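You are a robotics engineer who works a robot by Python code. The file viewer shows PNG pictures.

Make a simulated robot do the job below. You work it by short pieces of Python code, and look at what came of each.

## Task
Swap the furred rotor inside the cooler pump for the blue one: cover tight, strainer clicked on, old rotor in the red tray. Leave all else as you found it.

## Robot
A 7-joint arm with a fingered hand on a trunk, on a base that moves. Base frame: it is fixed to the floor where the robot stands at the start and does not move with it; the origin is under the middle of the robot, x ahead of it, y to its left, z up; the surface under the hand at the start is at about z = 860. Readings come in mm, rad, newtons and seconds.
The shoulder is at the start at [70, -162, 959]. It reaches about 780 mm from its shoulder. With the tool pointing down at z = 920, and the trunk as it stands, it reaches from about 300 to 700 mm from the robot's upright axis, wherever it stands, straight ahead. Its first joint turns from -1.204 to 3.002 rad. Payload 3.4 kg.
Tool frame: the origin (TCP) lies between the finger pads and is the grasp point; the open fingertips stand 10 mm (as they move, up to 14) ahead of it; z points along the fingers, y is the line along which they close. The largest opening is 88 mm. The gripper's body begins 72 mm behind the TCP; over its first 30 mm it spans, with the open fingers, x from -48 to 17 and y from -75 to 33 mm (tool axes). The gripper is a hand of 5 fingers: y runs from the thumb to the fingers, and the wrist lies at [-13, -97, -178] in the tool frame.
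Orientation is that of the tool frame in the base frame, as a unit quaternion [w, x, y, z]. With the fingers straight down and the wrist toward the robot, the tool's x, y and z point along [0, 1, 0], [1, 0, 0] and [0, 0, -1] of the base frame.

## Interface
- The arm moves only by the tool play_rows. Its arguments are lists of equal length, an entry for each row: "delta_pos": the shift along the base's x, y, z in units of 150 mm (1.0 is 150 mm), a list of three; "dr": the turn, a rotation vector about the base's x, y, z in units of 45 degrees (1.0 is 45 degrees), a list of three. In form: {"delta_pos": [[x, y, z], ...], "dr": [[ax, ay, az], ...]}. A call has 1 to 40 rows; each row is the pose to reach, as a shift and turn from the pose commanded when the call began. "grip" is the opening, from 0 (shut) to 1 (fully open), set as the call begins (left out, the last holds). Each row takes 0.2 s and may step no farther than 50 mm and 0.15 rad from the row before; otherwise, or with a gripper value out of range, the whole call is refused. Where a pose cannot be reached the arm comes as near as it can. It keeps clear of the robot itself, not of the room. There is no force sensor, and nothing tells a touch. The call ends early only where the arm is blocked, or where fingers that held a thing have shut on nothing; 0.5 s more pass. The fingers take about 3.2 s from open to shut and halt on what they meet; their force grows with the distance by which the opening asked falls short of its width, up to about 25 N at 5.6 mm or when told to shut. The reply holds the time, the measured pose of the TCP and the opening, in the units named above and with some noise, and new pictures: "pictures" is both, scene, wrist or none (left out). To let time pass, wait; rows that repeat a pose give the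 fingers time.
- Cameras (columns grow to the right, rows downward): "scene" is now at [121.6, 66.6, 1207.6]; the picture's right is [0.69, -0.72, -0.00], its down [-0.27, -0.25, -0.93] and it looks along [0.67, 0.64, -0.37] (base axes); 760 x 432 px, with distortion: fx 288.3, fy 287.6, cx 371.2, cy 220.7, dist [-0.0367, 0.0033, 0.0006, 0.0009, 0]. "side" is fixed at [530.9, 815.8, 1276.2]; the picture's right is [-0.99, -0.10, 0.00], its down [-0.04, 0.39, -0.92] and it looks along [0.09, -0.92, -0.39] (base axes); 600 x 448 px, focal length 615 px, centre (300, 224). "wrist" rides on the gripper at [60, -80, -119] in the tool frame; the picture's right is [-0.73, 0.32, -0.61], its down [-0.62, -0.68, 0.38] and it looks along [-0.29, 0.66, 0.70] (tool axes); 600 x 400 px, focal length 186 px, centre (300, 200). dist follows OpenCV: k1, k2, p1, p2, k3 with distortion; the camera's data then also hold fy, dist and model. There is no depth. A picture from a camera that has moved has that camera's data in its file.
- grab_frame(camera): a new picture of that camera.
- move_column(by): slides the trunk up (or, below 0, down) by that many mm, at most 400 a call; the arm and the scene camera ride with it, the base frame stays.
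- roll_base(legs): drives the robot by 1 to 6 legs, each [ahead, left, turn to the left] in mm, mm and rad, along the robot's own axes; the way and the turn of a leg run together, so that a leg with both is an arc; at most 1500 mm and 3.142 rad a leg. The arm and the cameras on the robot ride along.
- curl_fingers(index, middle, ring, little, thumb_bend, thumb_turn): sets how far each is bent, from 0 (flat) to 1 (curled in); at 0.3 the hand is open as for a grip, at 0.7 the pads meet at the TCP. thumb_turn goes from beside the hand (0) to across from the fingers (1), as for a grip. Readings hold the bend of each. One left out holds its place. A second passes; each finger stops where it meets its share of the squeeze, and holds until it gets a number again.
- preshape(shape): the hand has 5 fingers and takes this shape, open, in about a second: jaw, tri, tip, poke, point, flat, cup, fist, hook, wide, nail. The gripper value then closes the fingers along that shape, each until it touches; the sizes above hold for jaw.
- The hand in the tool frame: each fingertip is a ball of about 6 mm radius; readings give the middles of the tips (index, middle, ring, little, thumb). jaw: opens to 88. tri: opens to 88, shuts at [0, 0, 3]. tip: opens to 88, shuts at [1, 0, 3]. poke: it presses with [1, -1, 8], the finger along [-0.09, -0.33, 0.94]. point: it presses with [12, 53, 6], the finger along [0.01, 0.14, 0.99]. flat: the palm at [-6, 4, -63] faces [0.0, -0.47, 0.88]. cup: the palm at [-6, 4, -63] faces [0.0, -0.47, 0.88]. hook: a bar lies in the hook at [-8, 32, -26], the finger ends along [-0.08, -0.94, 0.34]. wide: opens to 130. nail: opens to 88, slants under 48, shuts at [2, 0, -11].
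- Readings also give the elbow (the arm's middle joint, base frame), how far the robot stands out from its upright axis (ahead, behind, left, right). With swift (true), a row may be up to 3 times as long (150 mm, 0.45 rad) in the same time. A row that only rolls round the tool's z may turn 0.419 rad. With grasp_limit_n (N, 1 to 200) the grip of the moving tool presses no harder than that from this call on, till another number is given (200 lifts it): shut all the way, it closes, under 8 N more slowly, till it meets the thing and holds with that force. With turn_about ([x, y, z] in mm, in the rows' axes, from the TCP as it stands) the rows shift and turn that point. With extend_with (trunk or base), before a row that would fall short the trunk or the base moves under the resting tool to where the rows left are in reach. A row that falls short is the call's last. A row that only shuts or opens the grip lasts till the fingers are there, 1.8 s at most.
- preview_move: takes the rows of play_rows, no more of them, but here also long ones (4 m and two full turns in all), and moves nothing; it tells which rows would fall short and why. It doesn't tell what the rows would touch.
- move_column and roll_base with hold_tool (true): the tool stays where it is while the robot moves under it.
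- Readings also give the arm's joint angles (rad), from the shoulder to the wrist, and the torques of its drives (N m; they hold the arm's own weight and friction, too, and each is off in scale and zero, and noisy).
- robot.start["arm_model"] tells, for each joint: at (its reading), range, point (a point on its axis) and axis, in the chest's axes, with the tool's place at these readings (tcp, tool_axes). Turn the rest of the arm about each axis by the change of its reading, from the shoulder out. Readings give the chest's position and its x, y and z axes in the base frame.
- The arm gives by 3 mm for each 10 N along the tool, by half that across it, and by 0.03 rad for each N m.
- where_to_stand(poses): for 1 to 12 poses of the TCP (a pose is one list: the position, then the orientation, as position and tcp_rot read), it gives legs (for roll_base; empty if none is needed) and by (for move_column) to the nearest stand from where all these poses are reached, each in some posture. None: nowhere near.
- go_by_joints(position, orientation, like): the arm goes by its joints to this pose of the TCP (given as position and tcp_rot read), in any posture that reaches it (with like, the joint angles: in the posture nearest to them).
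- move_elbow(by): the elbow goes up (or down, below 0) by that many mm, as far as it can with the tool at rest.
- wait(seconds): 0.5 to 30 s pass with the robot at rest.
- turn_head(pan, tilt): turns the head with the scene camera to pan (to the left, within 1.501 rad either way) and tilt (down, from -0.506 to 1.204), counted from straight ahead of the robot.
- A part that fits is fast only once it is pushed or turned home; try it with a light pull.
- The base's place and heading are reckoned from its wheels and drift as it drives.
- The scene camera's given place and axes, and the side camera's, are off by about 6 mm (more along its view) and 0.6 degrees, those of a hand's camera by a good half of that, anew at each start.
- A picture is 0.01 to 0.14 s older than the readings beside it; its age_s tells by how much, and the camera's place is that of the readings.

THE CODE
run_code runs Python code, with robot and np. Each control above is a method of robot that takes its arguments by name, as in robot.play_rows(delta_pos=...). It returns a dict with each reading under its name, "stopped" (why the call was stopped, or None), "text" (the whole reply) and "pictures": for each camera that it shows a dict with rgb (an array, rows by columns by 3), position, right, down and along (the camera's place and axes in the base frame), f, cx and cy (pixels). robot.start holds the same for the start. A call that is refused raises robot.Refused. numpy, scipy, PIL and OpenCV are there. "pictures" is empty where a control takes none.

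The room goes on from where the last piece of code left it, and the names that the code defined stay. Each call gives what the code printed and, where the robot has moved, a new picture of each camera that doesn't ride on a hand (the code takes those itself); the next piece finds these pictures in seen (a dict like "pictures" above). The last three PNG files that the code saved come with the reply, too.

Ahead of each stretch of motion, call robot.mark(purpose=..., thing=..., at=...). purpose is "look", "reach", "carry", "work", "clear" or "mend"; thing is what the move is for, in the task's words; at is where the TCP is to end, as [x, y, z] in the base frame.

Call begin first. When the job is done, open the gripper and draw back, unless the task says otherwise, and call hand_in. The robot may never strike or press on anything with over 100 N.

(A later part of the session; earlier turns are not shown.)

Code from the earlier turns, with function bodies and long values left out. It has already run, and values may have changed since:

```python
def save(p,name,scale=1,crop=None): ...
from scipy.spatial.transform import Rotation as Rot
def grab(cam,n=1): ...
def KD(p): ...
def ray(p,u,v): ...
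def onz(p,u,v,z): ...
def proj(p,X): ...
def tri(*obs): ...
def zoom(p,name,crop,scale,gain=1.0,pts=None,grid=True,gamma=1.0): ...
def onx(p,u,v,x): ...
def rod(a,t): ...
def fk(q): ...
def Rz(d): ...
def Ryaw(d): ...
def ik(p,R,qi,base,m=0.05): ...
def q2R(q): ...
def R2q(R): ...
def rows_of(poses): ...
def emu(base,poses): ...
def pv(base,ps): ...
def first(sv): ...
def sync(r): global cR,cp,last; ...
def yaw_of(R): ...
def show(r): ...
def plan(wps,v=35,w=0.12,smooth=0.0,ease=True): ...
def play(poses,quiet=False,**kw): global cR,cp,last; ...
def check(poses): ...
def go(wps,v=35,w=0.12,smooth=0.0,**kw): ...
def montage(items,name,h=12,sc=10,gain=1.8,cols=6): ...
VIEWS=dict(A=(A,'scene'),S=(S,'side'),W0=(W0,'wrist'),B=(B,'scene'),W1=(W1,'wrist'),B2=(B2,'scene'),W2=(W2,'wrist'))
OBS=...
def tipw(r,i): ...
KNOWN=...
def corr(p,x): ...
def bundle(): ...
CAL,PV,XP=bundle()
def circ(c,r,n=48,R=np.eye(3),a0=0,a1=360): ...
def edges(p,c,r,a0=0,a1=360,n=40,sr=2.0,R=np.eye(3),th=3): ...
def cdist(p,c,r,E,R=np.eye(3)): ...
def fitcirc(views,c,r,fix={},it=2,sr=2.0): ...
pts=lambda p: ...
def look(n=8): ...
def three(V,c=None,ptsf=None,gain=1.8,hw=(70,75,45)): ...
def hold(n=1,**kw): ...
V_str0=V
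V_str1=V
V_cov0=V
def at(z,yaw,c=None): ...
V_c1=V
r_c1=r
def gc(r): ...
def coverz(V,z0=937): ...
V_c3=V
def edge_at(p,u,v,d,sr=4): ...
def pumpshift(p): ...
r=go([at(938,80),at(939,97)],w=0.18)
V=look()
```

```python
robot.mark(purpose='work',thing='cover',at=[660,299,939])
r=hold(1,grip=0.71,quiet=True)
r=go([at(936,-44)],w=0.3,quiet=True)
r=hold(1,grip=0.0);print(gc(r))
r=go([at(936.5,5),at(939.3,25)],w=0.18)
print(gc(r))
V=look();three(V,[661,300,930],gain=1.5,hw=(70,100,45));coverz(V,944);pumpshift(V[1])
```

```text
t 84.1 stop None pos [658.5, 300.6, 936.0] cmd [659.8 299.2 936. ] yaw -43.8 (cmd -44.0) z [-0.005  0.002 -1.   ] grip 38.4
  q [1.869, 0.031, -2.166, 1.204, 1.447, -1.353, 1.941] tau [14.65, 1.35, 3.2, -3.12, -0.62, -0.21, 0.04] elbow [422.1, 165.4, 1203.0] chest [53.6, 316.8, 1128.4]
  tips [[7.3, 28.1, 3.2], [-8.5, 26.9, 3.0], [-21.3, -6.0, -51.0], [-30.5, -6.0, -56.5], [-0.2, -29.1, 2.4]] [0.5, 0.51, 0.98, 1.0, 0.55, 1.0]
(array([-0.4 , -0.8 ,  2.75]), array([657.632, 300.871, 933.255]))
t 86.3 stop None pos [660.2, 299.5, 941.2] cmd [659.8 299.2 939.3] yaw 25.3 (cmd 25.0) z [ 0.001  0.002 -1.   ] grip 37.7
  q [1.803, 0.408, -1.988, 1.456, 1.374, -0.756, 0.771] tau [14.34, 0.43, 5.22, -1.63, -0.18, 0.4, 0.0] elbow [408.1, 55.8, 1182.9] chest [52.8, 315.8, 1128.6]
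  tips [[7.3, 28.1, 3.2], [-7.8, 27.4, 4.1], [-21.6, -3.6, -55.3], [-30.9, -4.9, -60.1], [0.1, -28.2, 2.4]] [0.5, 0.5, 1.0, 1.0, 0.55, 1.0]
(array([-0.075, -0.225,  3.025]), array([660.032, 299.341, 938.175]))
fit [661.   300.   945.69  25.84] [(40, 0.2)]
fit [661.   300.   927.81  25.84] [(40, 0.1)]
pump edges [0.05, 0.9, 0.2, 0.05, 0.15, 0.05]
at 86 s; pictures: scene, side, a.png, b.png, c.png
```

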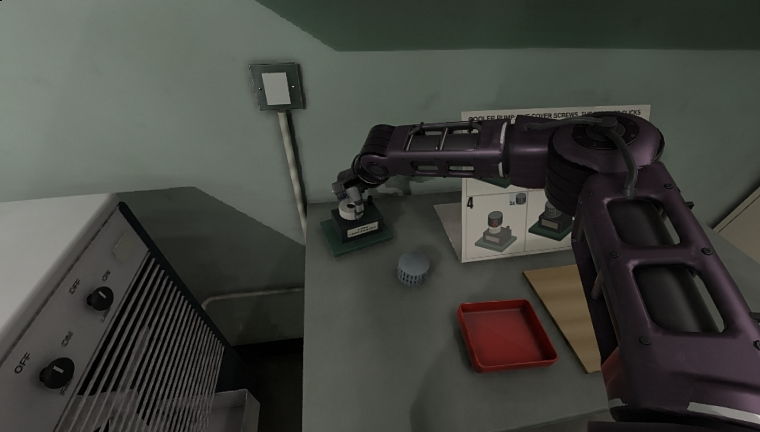

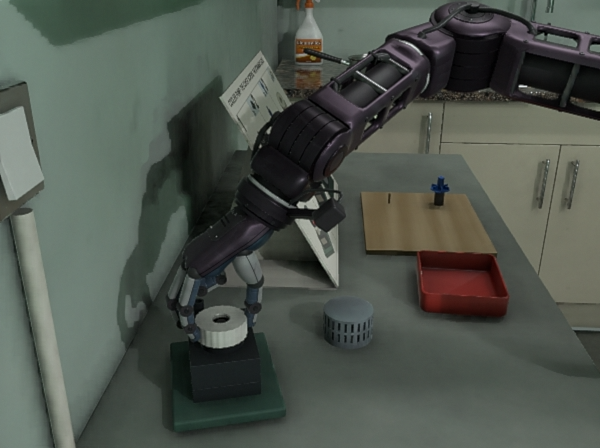

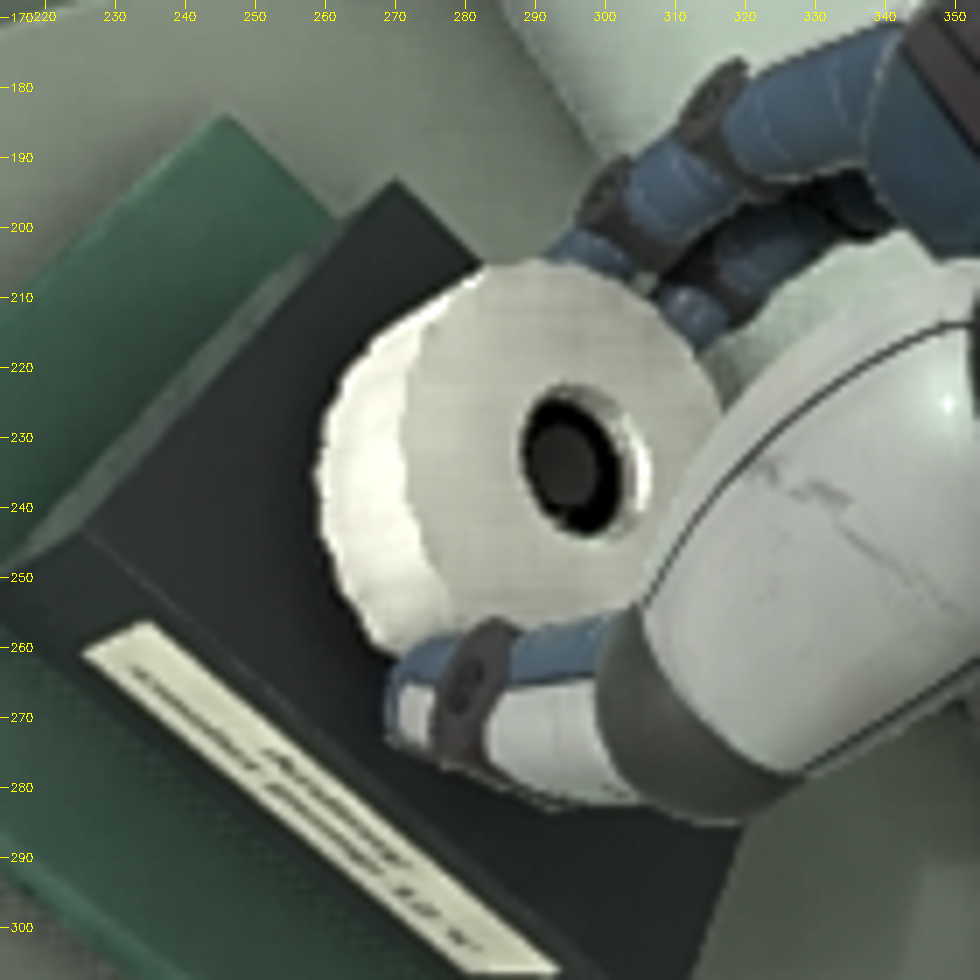

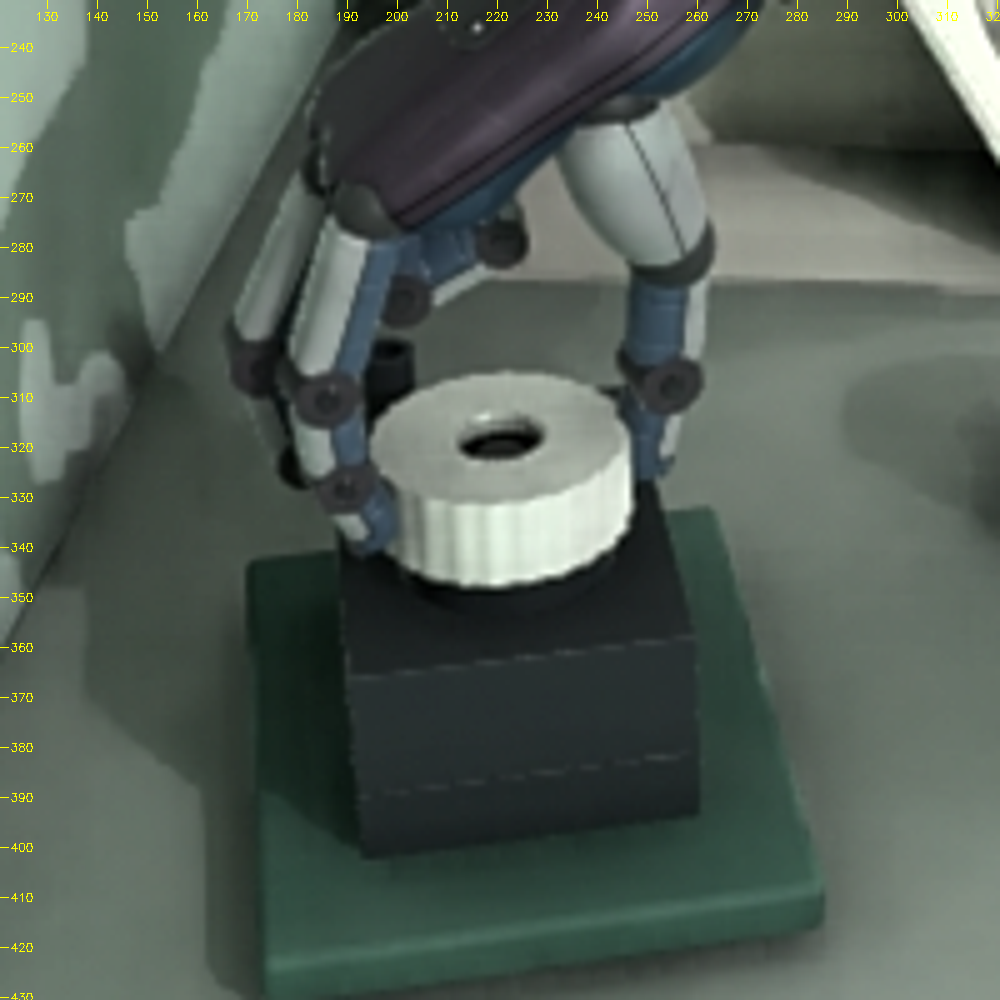

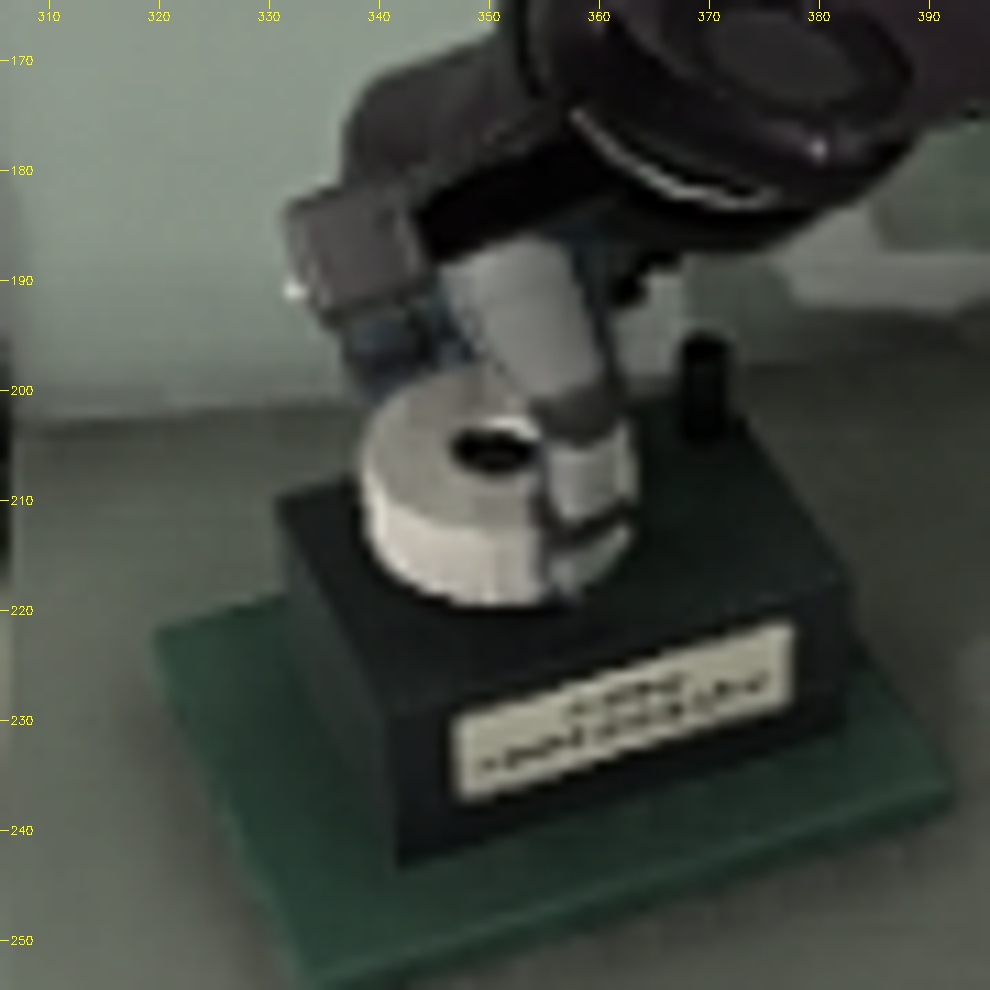

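```python
V_c5=V;r_c5=r
robot.mark(purpose='carry',thing='cover',at=[525,300,871])
ps=plan([at(972,25),([590,300,968],Ryaw(25)),([525,300,925],Ryaw(25)),([525,300,880],Ryaw(25))],v=20,smooth=0.45)
ps+=[(np.array([525,300,z]),Ryaw(25)) for z in (876,873,871.6)]
print(check(ps));r=play(ps)
V=look(14);V_rot0=V
x=fitcirc([(V[1],20,140),(V[0],90,180)],[525.5,300,860.5],25.84,fix={3:25.84},sr=3)
zoom(V[1],'a.png',(180,290,265,375),12,2.5)
zoom(V[2],'b.png',(325,185,385,235),16,2.5)
zoom(V[1],'c.png',(300,320,420,420),8,1.6)
```

```text
None
t 90.0 stop None pos [524.6, 300.6, 870.9] cmd [525.  300.  871.6] yaw 25.2 (cmd 25.0) z [ 0.001  0.002 -1.   ] grip 37.3
  q [1.738, 0.548, -2.073, 2.07, 0.777, -0.925, 1.443] tau [11.56, -0.72, 4.79, -0.35, -0.36, 0.06, 0.07] elbow [395.6, 13.5, 1161.1] chest [52.4, 315.6, 1128.9]
  tips [[7.3, 28.1, 3.2], [-7.8, 27.4, 4.1], [-21.6, -3.6, -55.3], [-30.9, -4.9, -60.1], [0.1, -28.2, 2.4]] [0.5, 0.5, 1.0, 1.0, 0.55, 1.0]
fit [527.18 300.7  860.75  25.84] [(31, 0.59), (40, 0.2)]
at 90 s; pictures: scene, side, a.png, b.png, c.png
```

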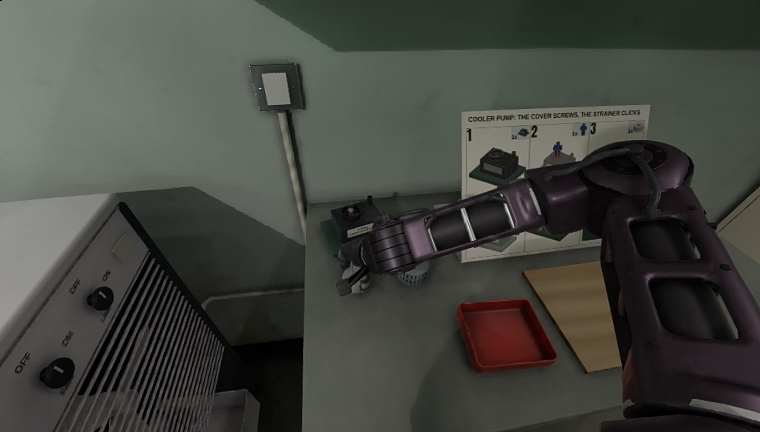

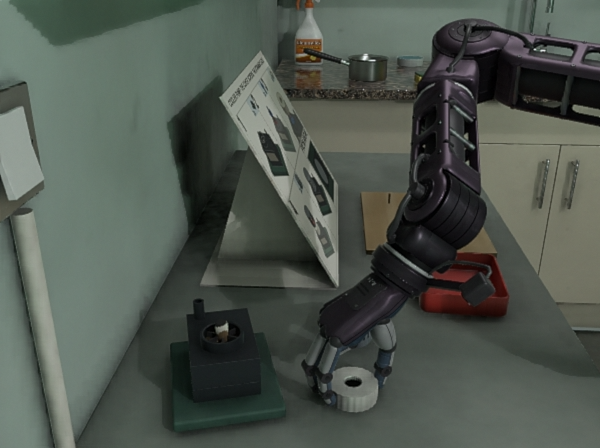

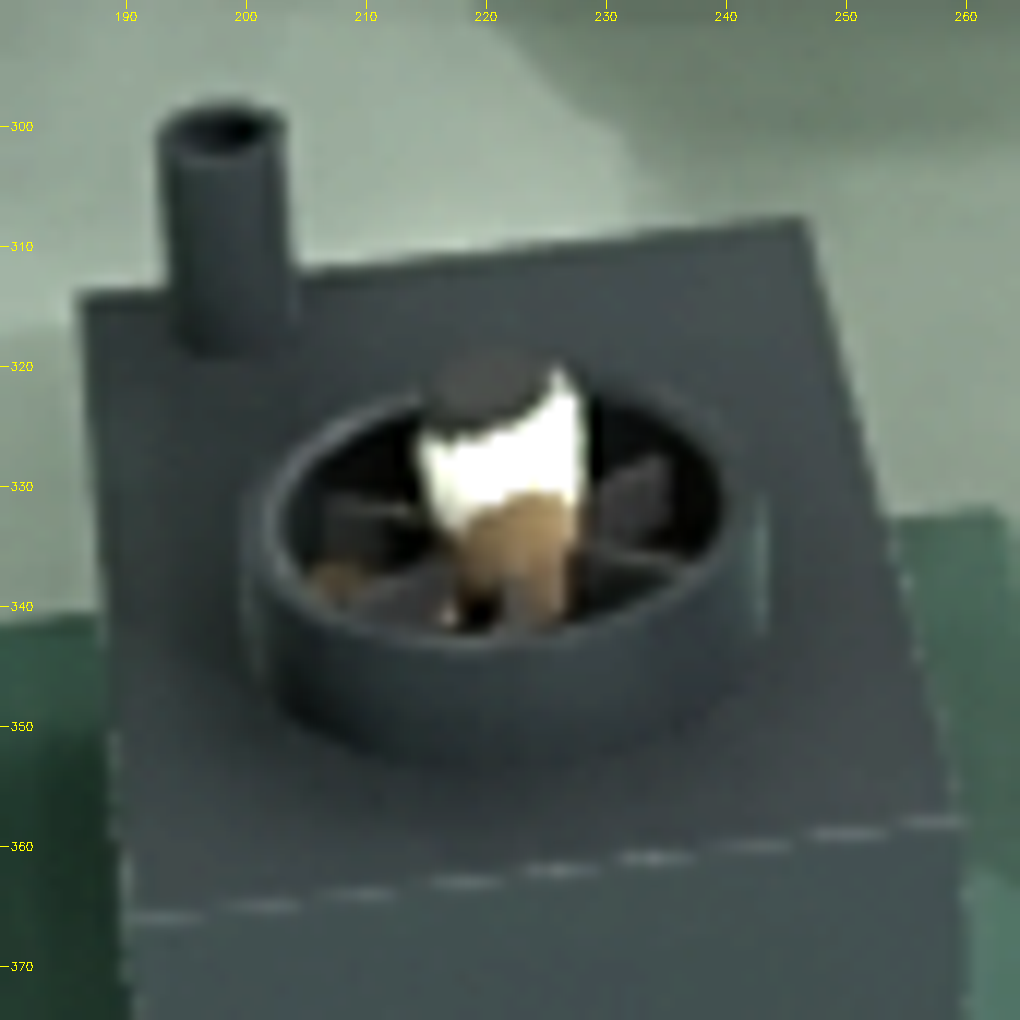

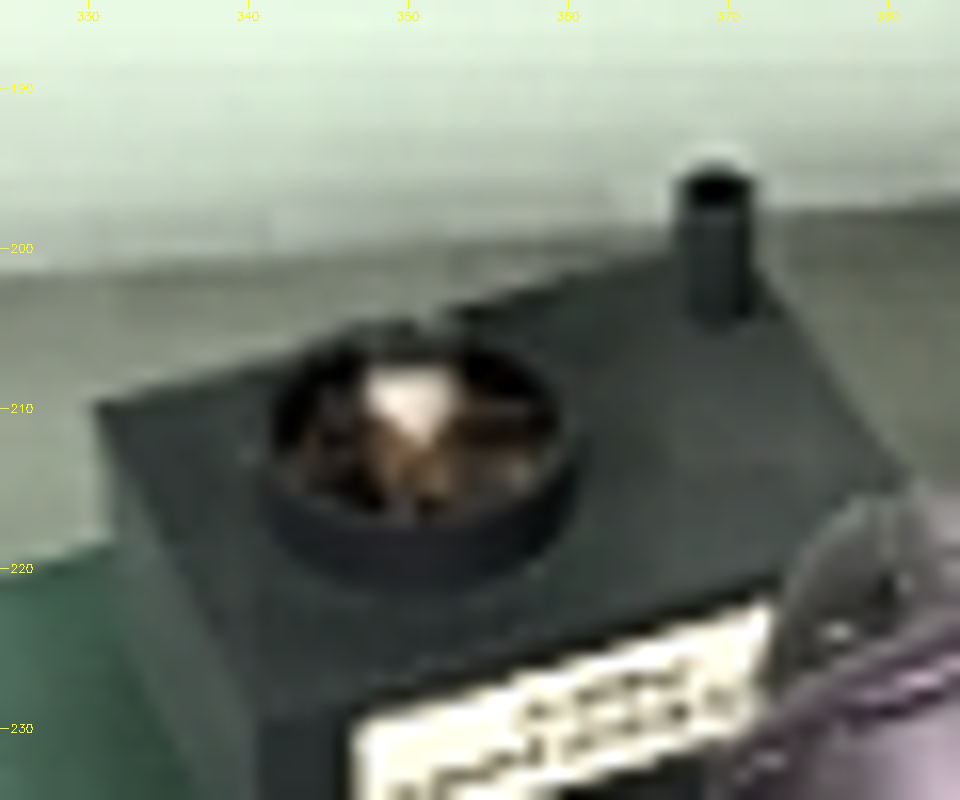

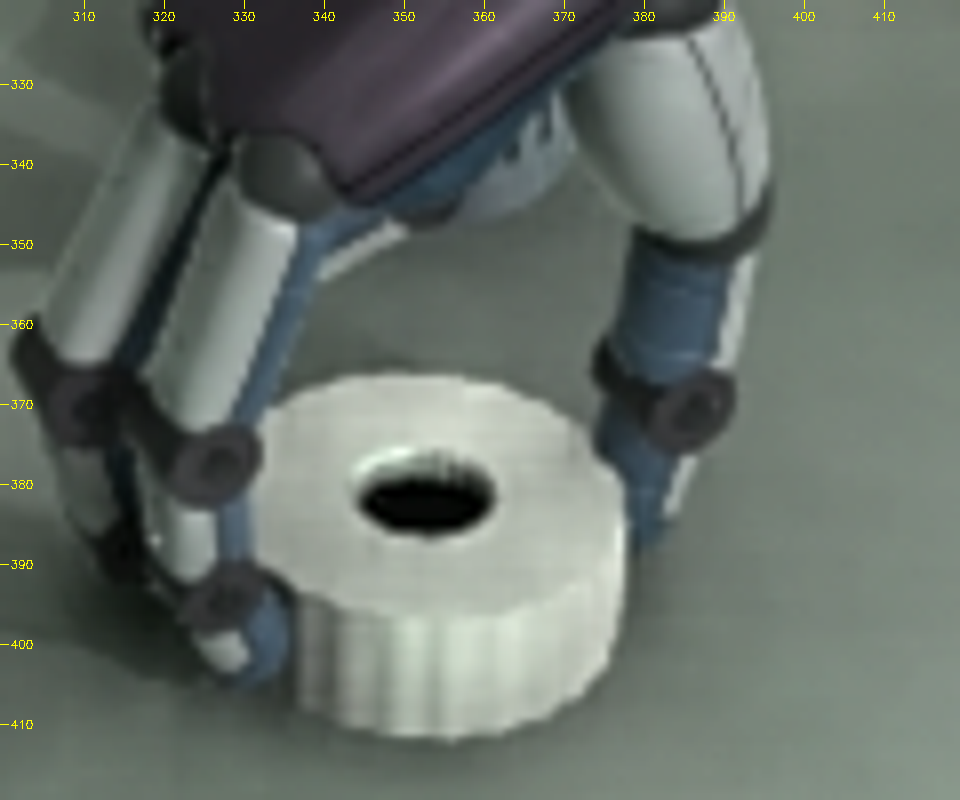

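```python
robot.mark(purpose='clear',thing='cover',at=[525,300,872])
r=hold(1,grip=0.72,quiet=True)
robot.mark(purpose='reach',thing='furred rotor',at=[660,299,938])
r=go([([525,300,915],Ryaw(25)),([575,300,962],Ryaw(25)),at(962,25)],v=26,smooth=0.5,quiet=True)
V=look(14);V_rot1=V;r_rot1=r;show(r)
three(V,[661,300,932],gain=2.2,hw=(45,55,30))
xcov=fitcirc([(V[1],190,350),(V[2],-70,70)],[526,300.5,878.7],25.84,fix={3:25.84},sr=3)
```

```text
t 93.8 stop None pos [658.9, 298.9, 962.0] cmd [659.8 299.2 962. ] yaw 25.3 (cmd 25.0) z [-0.002  0.001 -1.   ] grip 63.9
  q [1.859, 0.408, -1.995, 1.461, 1.44, -0.773, 0.744] tau [14.28, -0.07, 4.72, -1.34, -0.26, 0.44, 0.06] elbow [407.3, 56.5, 1202.7] chest [52.9, 315.7, 1128.7]
  tips [[6.9, 36.7, 3.2], [-7.3, 38.0, 3.4], [-21.3, -6.4, -46.5], [-30.3, -7.3, -51.7], [0.1, -39.0, 1.7]] [0.41, 0.41, 0.95, 0.96, 0.41, 0.99]
fit [524.92 300.19 877.34  25.84] [(40, 0.11), (40, 0.1)]
at 94 s; pictures: scene, side, a.png, b.png, c.png
```

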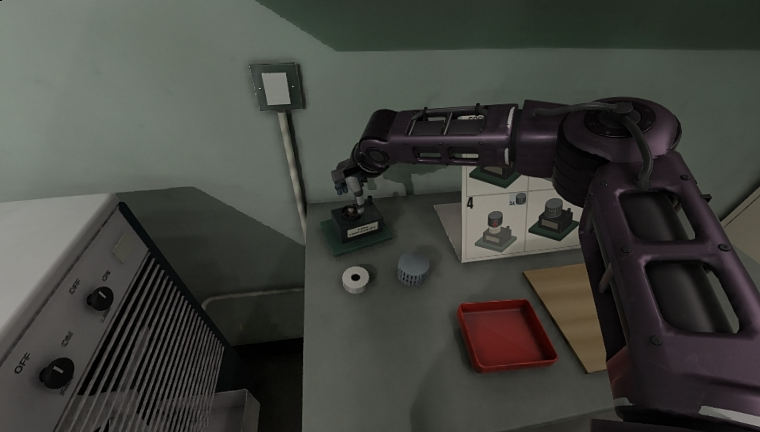

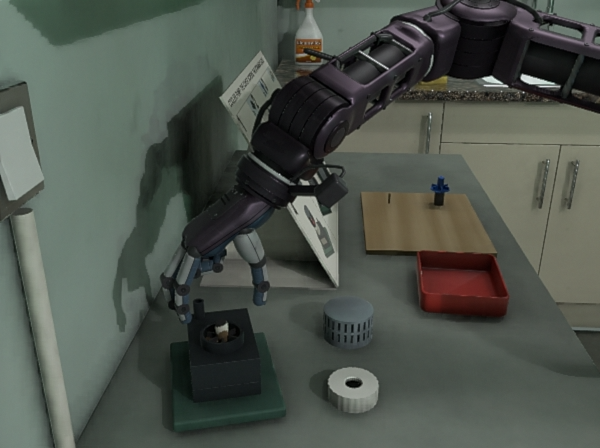

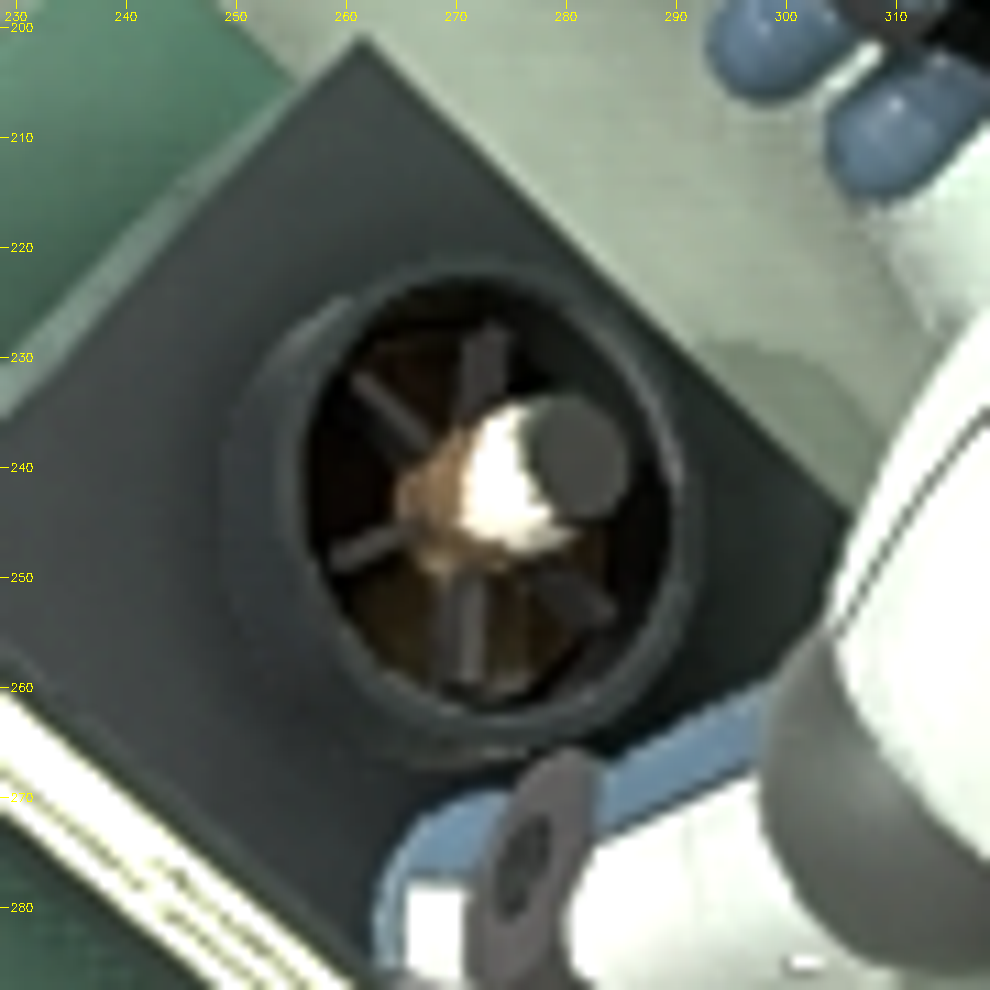

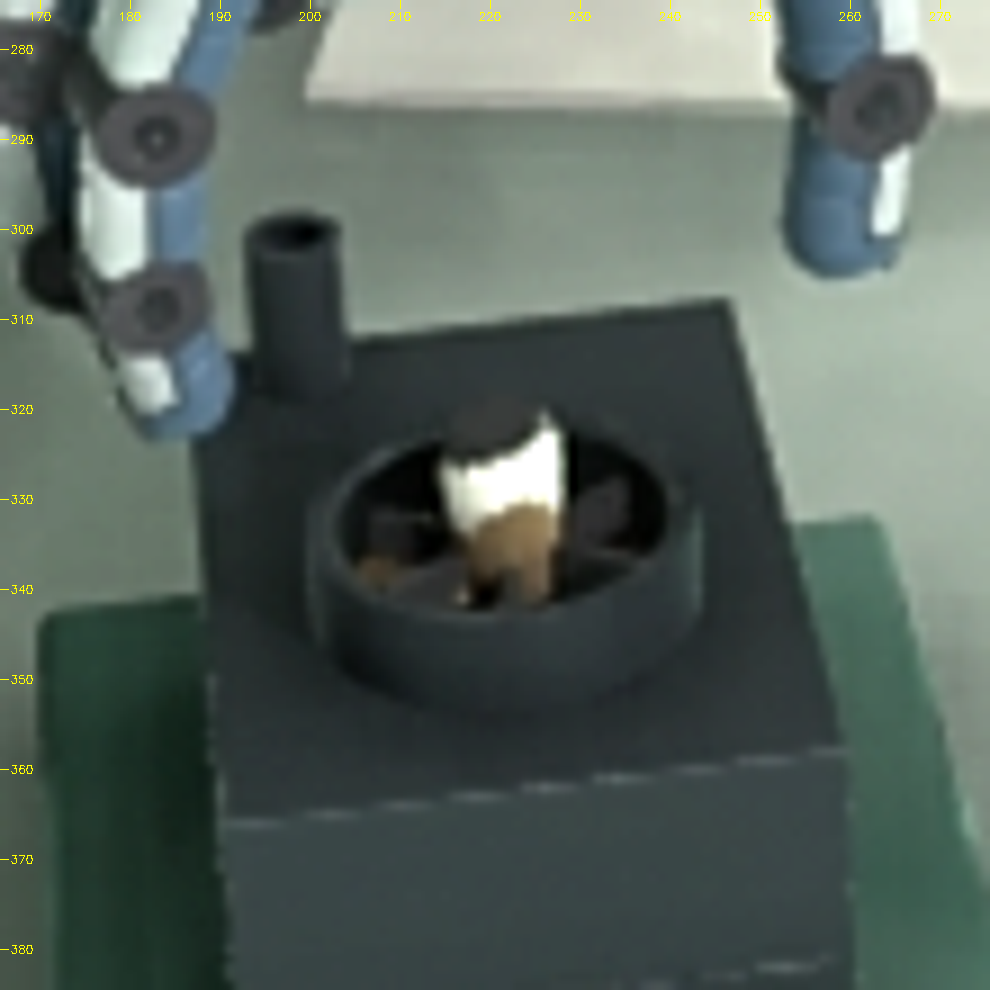

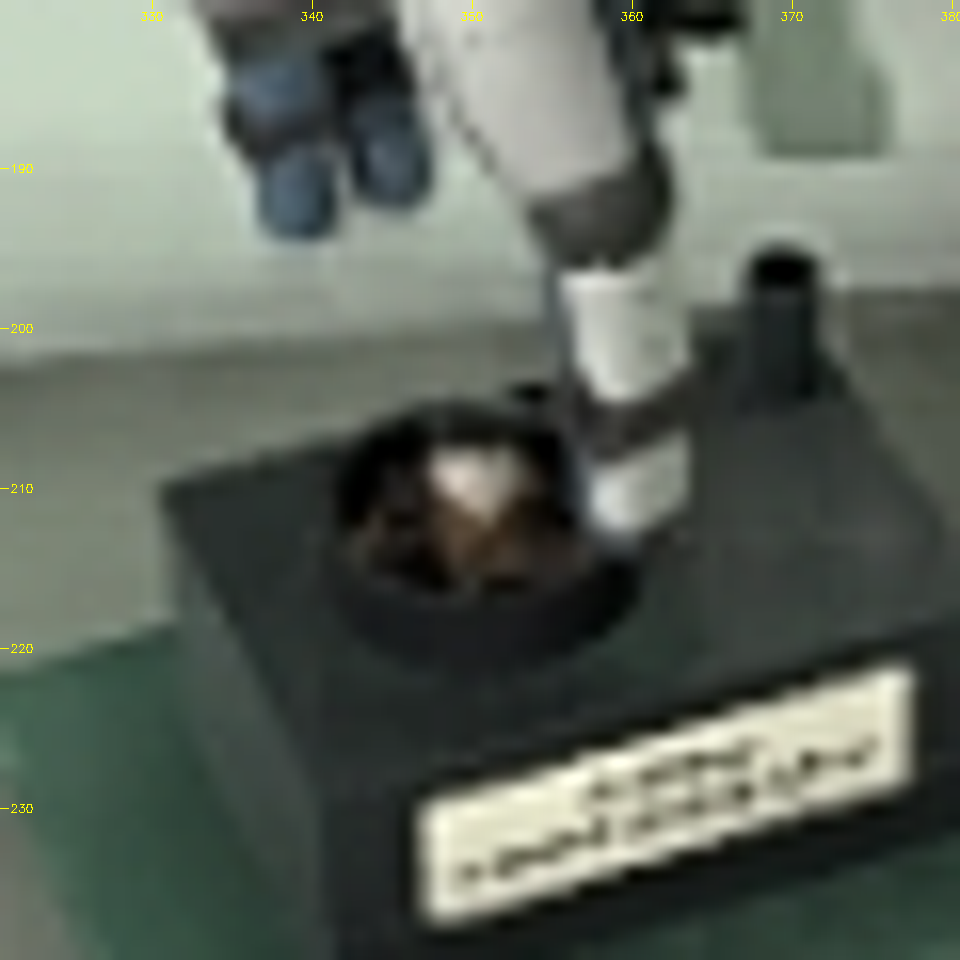

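```python
CAL0=CAL;PV0=PV
def uncorr(p,x):
    Rn=np.stack([p['right'],p['down'],p['along']],1);Rc=Rn@Rot.from_rotvec(x[3:6]).as_matrix().T
    q=dict(p);q['position']=p['position']-Rc@x[:3];q['right'],q['down'],q['along']=Rc.T;return q
for n,v_ in dict(Ws0=V_str0,Ws1=V_str1,Wc1=V_c1,Wc3=V_c3).items(): VIEWS[n]=(uncorr(v_[0],CAL0['wrist']),'wrist')
OBS['FLT'].update(Ws0=(263.8,195.3),Ws1=(257.3,200),Wc1=(225.5,227))
OBS['NLT'].update(Ws1=(222,258.5),Wc1=(253.8,299),Wc3=(264.5,191.8))
OBS['NLB'].update(Ws1=(207.5,265.3),Wc1=(235,299.2))
OBS['lTL'].update(Ws0=(238.5,266.4),Ws1=(233,268),Wc3=(255.6,205.2))
OBS['lBL'].update(Ws0=(229.3,270),Ws1=(224.3,271.3),Wc3=(246.4,212.3))
OBS['lTR'].update(Ws0=(301.8,302.2),Ws1=(293.3,302.3),Wc3=(223.5,283))
OBS['top'].pop('W2')
OBS['hole']=dict(S=(220.6,325.4),Wc1=(279.9,241.7),B2=(350.2,208.3))
KNOWN+=[('S',tipw(r_c1,0),(189.7,298.6)),('S',tipw(r_c1,1),(200.8,293.3)),('S',tipw(r_rot1,0),(185.7,317.2)),('S',tipw(r_rot1,4),(258.3,299.5))]
CAL1,PV1,XP1=bundle()
for nm,cal in (('old',CAL0),('new',CAL1)):
    w_=corr(uncorr(V[0],CAL0['wrist']),cal['wrist']);s_=corr(uncorr(V[1],CAL0['side']),cal['side'])
    print(nm,'hub',tri((w_,280.5,239),(s_,220.2,322.6)),'neck',tri((w_,272.8,242.3),(s_,221,332)))
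    c_=tri((w_,272.8,242.3),(s_,221,332))[0]
    fitcirc([(w_,0,360),(s_,-40,220)],c_,18.5)
```

```text
top [659.9 301.  956. ] {'A': [-0.2, 0.1], 'S': [0.1, 0.0], 'W0': [0.5, 0.0], 'B2': [-0.6, 0.3], 'W1': [0.4, -0.1]}
NLB [617.5 324.8 875.9] {'A': [0.1, 0.2], 'S': [-0.1, 0.2], 'W0': [-0.2, -0.4], 'B2': [-0.1, 0.1], 'W2': [-0.1, 0.1], 'Ws1': [0.2, -0.1], 'Wc1': [0.3, -0.0]}
NLT [617.5 324.3 918.2] {'A': [0.0, 0.1], 'S': [0.2, 0.0], 'W0': [-0.0, -0.8], 'B2': [-0.3, 0.3], 'W2': [-0.1, -0.1], 'Ws1': [-0.1, 0.2], 'Wc1': [0.1, -0.5], 'Wc3': [-0.0, 0.1]}
FLT [681.6 344.5 918.9] {'S': [-0.1, -0.2], 'B2': [0.1, -0.2], 'W2': [0.2, 0.3], 'Ws0': [0.1, -0.1], 'Ws1': [0.5, 0.2], 'Wc1': [-1.4, 0.6]}
FRT [710.8 251.6 918.5] {'A': [0.0, -0.4], 'S': [-0.0, 0.0], 'W0': [-0.2, 0.3]}
lTL [620.9 311.4 911.8] {'A': [-0.1, 0.1], 'W0': [0.2, 0.5], 'B2': [0.3, 0.2], 'W2': [0.2, 0.0], 'Ws0': [0.2, -0.0], 'Ws1': [-0.4, 0.2], 'Wc3': [0.6, -0.2]}
lBL [620.4 311.3 890.4] {'A': [0.1, -0.3], 'W0': [0.1, 0.0], 'B2': [0.4, -0.3], 'W2': [0.1, -0.2], 'Ws0': [-0.2, 0.0], 'Ws1': [-0.3, 0.1], 'Wc3': [0.0, 0.1]}
lTR [642.  244.2 912.1] {'A': [-0.1, -0.0], 'W0': [-0.2, 0.0], 'B2': [-0.2, -0.1], 'Ws0': [0.3, -0.2], 'Ws1': [0.1, -0.4], 'Wc3': [-0.7, -0.1]}
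blue [ 378.6 -245.5  921.4] {'A': [-0.0, 0.1], 'S': [0.1, -0.0], 'W0': [0.3, 0.1], 'B': [-0.2, -0.1]}
pegb [ 469.4 -242.1  870. ] {'A': [-0.0, -0.1], 'S': [-0.0, 0.0], 'W0': [-0.1, -0.1], 'B': [0.2, 0.1], 'W1': [-0.1, -0.0]}
cBL [548.3  76.7 866.7] {'A': [-0.0, -0.4], 'S': [-0.1, 0.1], 'W0': [-0.0, -0.1], 'B': [0.2, 0.9]}
cTL [ 699.2   82.8 1126.5] {'A': [-0.0, 0.3], 'S': [-0.1, -0.4], 'W0': [-0.6, 0.1], 'B': [0.2, -0.2]}
cTR [ 715.7 -336.3 1127.4] {'A': [-0.1, -0.1], 'S': [-0.0, 0.2], 'B': [0.1, -0.0]}
b1 [510.2 -39.7 869.2] {'A': [0.0, 0.2], 'S': [0.0, -0.1], 'W0': [0.1, 0.1], 'B': [-0.4, -0.3], 'W1': [0.0, 0.2]}
hole [660.  301.  938.3] {'S': [0.0, 0.1], 'Wc1': [-0.0, 0.0], 'B2': [0.1, -0.3]}
[('W2', [0.3, 0.5]), ('W2', [0.5, -0.7]), ('S', [-0.9, 0.3]), ('S', [-0.5, -0.3]), ('B2', [0.4, 0.7]), ('B2', [0.1, -0.5]), ('S', [-0.1, 0.4]), ('S', [0.1, 0.1]), ('S', [1.7, 1.3]), ('S', [-0.0, -0.5]), ('S', [0.1, -0.3]), ('S', [0.2, -0.5])]
{'scene': array([-1.1  ,  4.909,  1.454,  0.006,  0.009, -0.003]), 'side': array([ 1.764,  2.112, -8.021, -0.   ,  0.004,  0.001]), 'wrist': array([ 2.794, -2.114, -8.276, -0.001,  0.006, -0.   ])}
old hub (array([661.74 , 300.717, 941.392]), [0.9, 0.9]) neck (array([660.843, 300.946, 929.808]), [0.1, 0.1])
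fit [662.65 300.45 928.64  19.29] [(40, 0.21), (29, 0.7)]
new hub (array([660.279, 301.363, 941.916]), [0.1, 0.1]) neck (array([659.355, 301.63 , 930.454]), [0.6, 0.6])
fit [659.2  301.44 931.08  18.85] [(40, 0.13), (33, 0.24)]
at 94 s; pictures: none, as the robot has not moved
```

```python
CAL=CAL1;PV=PV1;XP=XP1
def renew(V): return tuple(corr(uncorr(p,CAL0[k]),CAL1[k]) for p,k in zip(V,('wrist','side','scene')))
V_cov0n=renew(V_cov0)
C=np.array([660.0,300.3])
robot.mark(purpose='reach',thing='furred rotor',at=[660,300,939])
r=go([at(939.3,25)],v=4,grip=0.24)
Vpre=look();r_pre=r
r=hold(1,grip=0.0,grasp_limit_n=14);print(gc(r))
V=look();three(V,[660,301,935],gain=2.0,hw=(45,55,30))
zoom(Vpre[0],'c.png',(250,190,340,280),10,2.0)
```

```text
t 95.6 stop None pos [660.5, 301.0, 940.7] cmd [660.  300.3 939.3] yaw 25.2 (cmd 25.0) z [ 0.002 -0.001 -1.   ] grip 20.2
  q [1.813, 0.4, -2.005, 1.45, 1.388, -0.744, 0.775] tau [13.64, 0.05, 4.83, -1.75, -0.1, 0.3, 0.01] elbow [411.0, 59.4, 1188.6] chest [52.7, 315.7, 1128.8]
  tips [[6.4, 16.1, 3.7], [-7.6, 17.5, 4.2], [-21.3, -6.4, -46.5], [-30.3, -7.3, -51.7], [0.1, -17.2, 2.8]] [0.61, 0.6, 0.95, 0.96, 0.61, 1.0]
t 97.2 stop None pos [660.5, 300.9, 940.5] cmd [660.  300.3 939.3] yaw 25.2 (cmd 25.0) z [ 0.002 -0.001 -1.   ] grip 1.7
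  q [1.815, 0.4, -2.005, 1.452, 1.386, -0.744, 0.777] tau [14.83, -0.49, 5.26, -1.72, -0.23, 0.41, 0.05] elbow [411.0, 59.4, 1188.6] chest [52.9, 315.7, 1128.7]
  tips [[6.8, 5.8, 3.5], [-7.8, 7.3, 2.9], [-20.7, -6.2, -50.0], [-29.5, -7.1, -54.8], [0.2, -10.4, 3.4]] [0.68, 0.69, 0.98, 0.99, 0.68, 1.0]
(array([-0.15 , -1.925,  3.3  ]), array([658.827, 299.942, 937.198]))
at 97 s; pictures: scene, side, a.png, b.png, c.png
```

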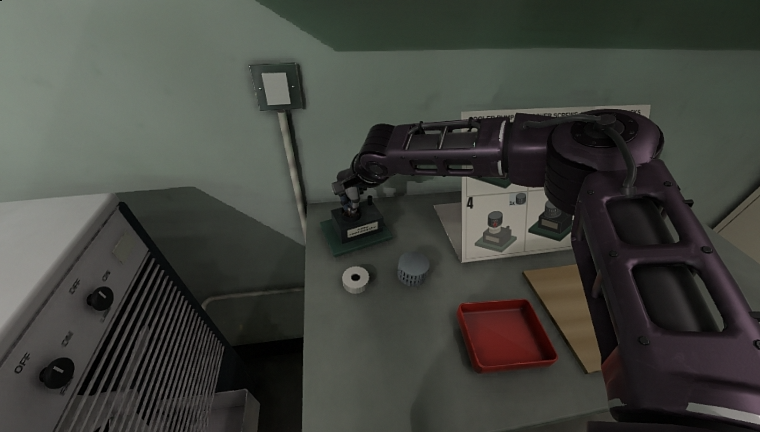

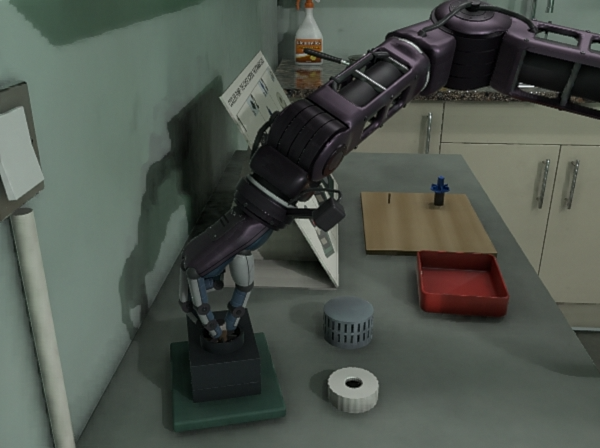

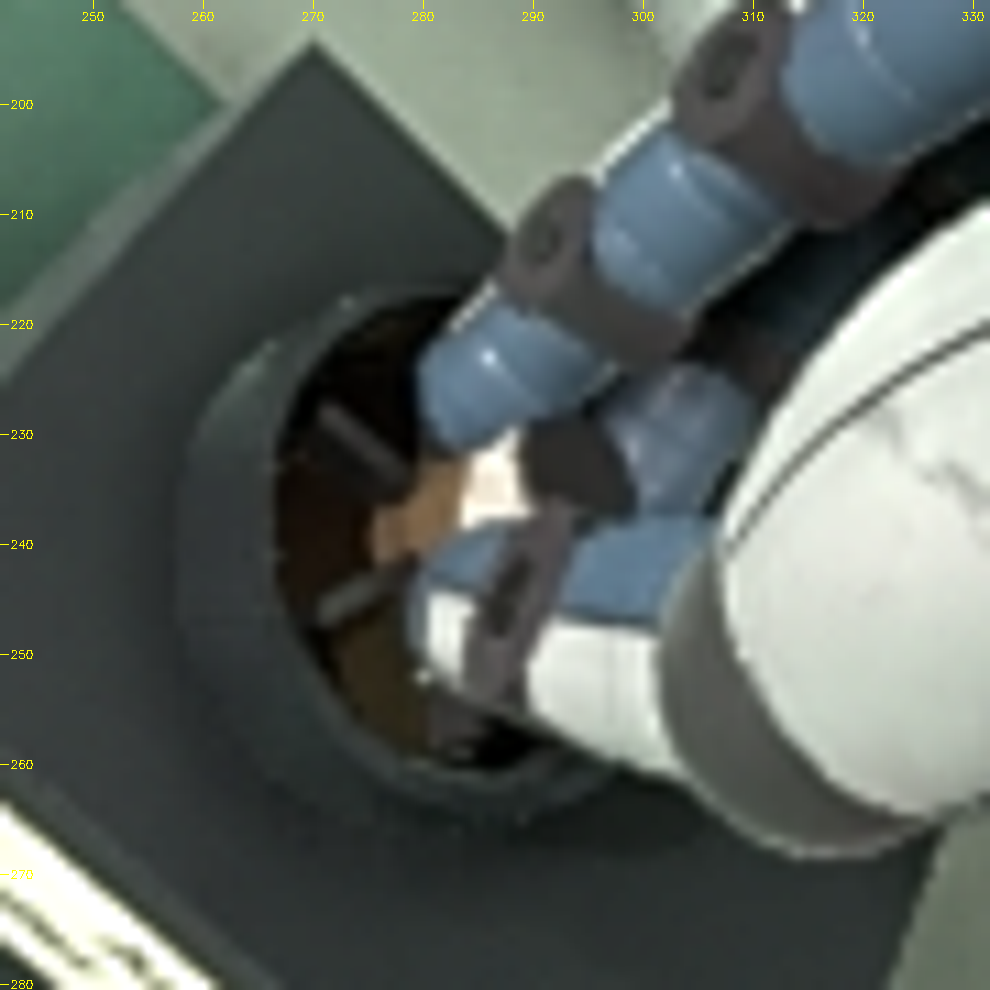

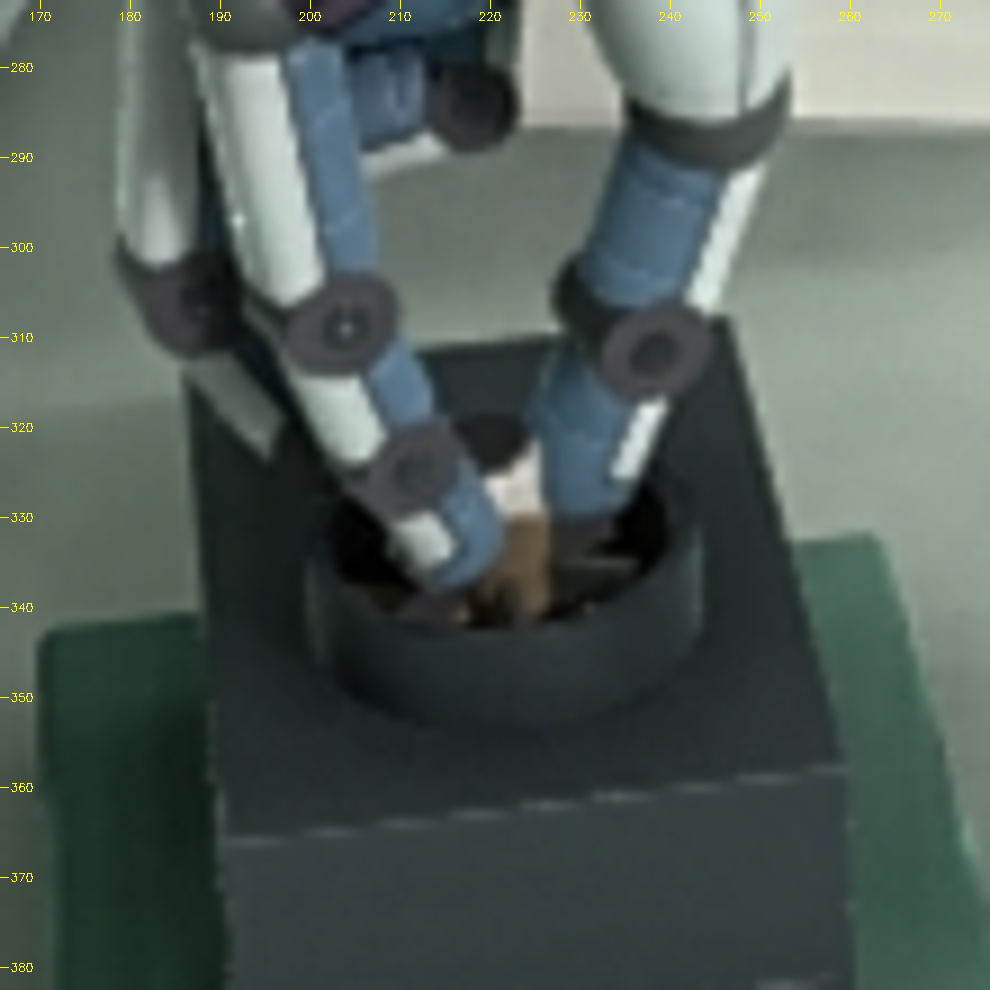

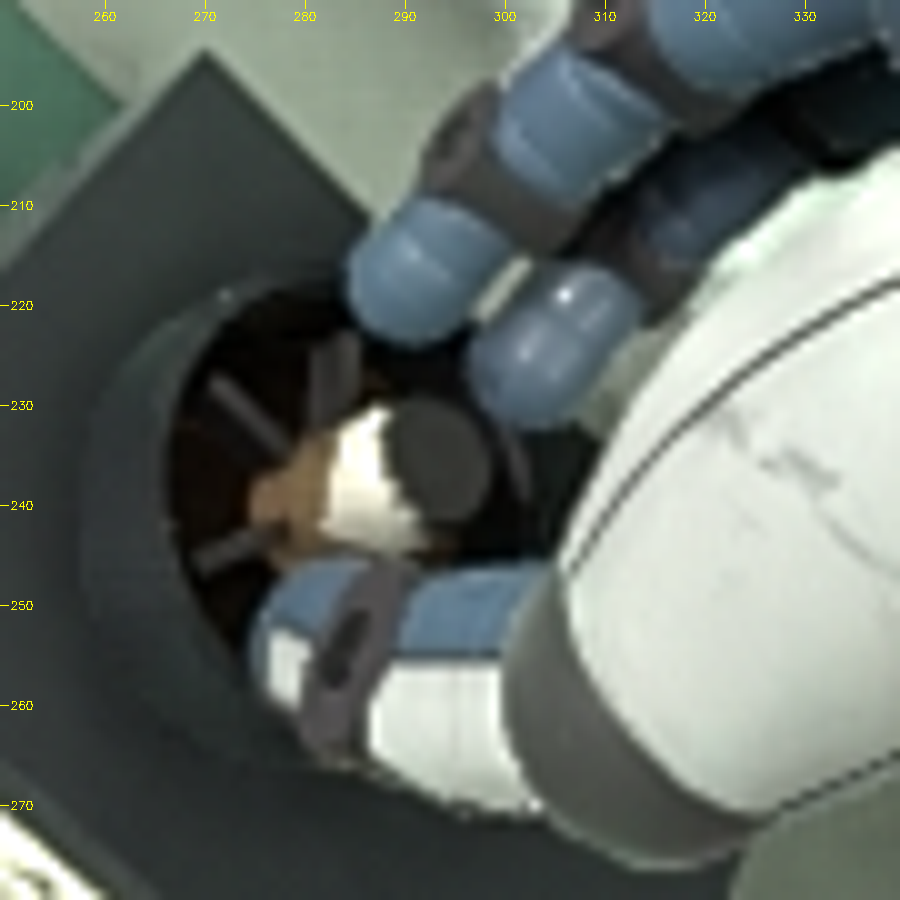

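```python
V_rot2=V;r_rot2=r
robot.mark(purpose='work',thing='furred rotor',at=[660,300,997])
ps=[(np.array([C[0],C[1],z]),Ryaw(25)) for z in (941,944,948,953,959,966,974,982,989,994,997)]
r=play(ps);print(gc(r))
V=look(12);three(V,[660,301,955],gain=2.2,hw=(50,65,35));pumpshift(V[1])
```

```text
t 100.5 stop None pos [660.5, 301.0, 997.0] cmd [660.  300.3 997. ] yaw 25.2 (cmd 25.0) z [ 0.002 -0.001 -1.   ] grip 2.1
  q [1.916, 0.405, -1.963, 1.443, 1.52, -0.829, 0.691] tau [14.75, -0.69, 4.99, -1.57, -0.29, 0.38, 0.07] elbow [400.4, 56.4, 1218.5] chest [51.9, 315.8, 1128.1]
  tips [[9.1, 5.9, 3.8], [-7.8, 7.3, 2.9], [-20.9, -4.6, -55.5], [-31.2, -5.4, -59.2], [0.0, -8.9, 2.6]] [0.69, 0.69, 1.0, 1.0, 0.67, 1.0]
(array([ 0.325, -1.15 ,  2.975]), array([659.326, 300.802, 994.023]))
pump edges [0.0, 0.9, 0.25, 0.0, 0.15, 0.05]
at 100 s; pictures: scene, side, a.png, b.png, c.png
```

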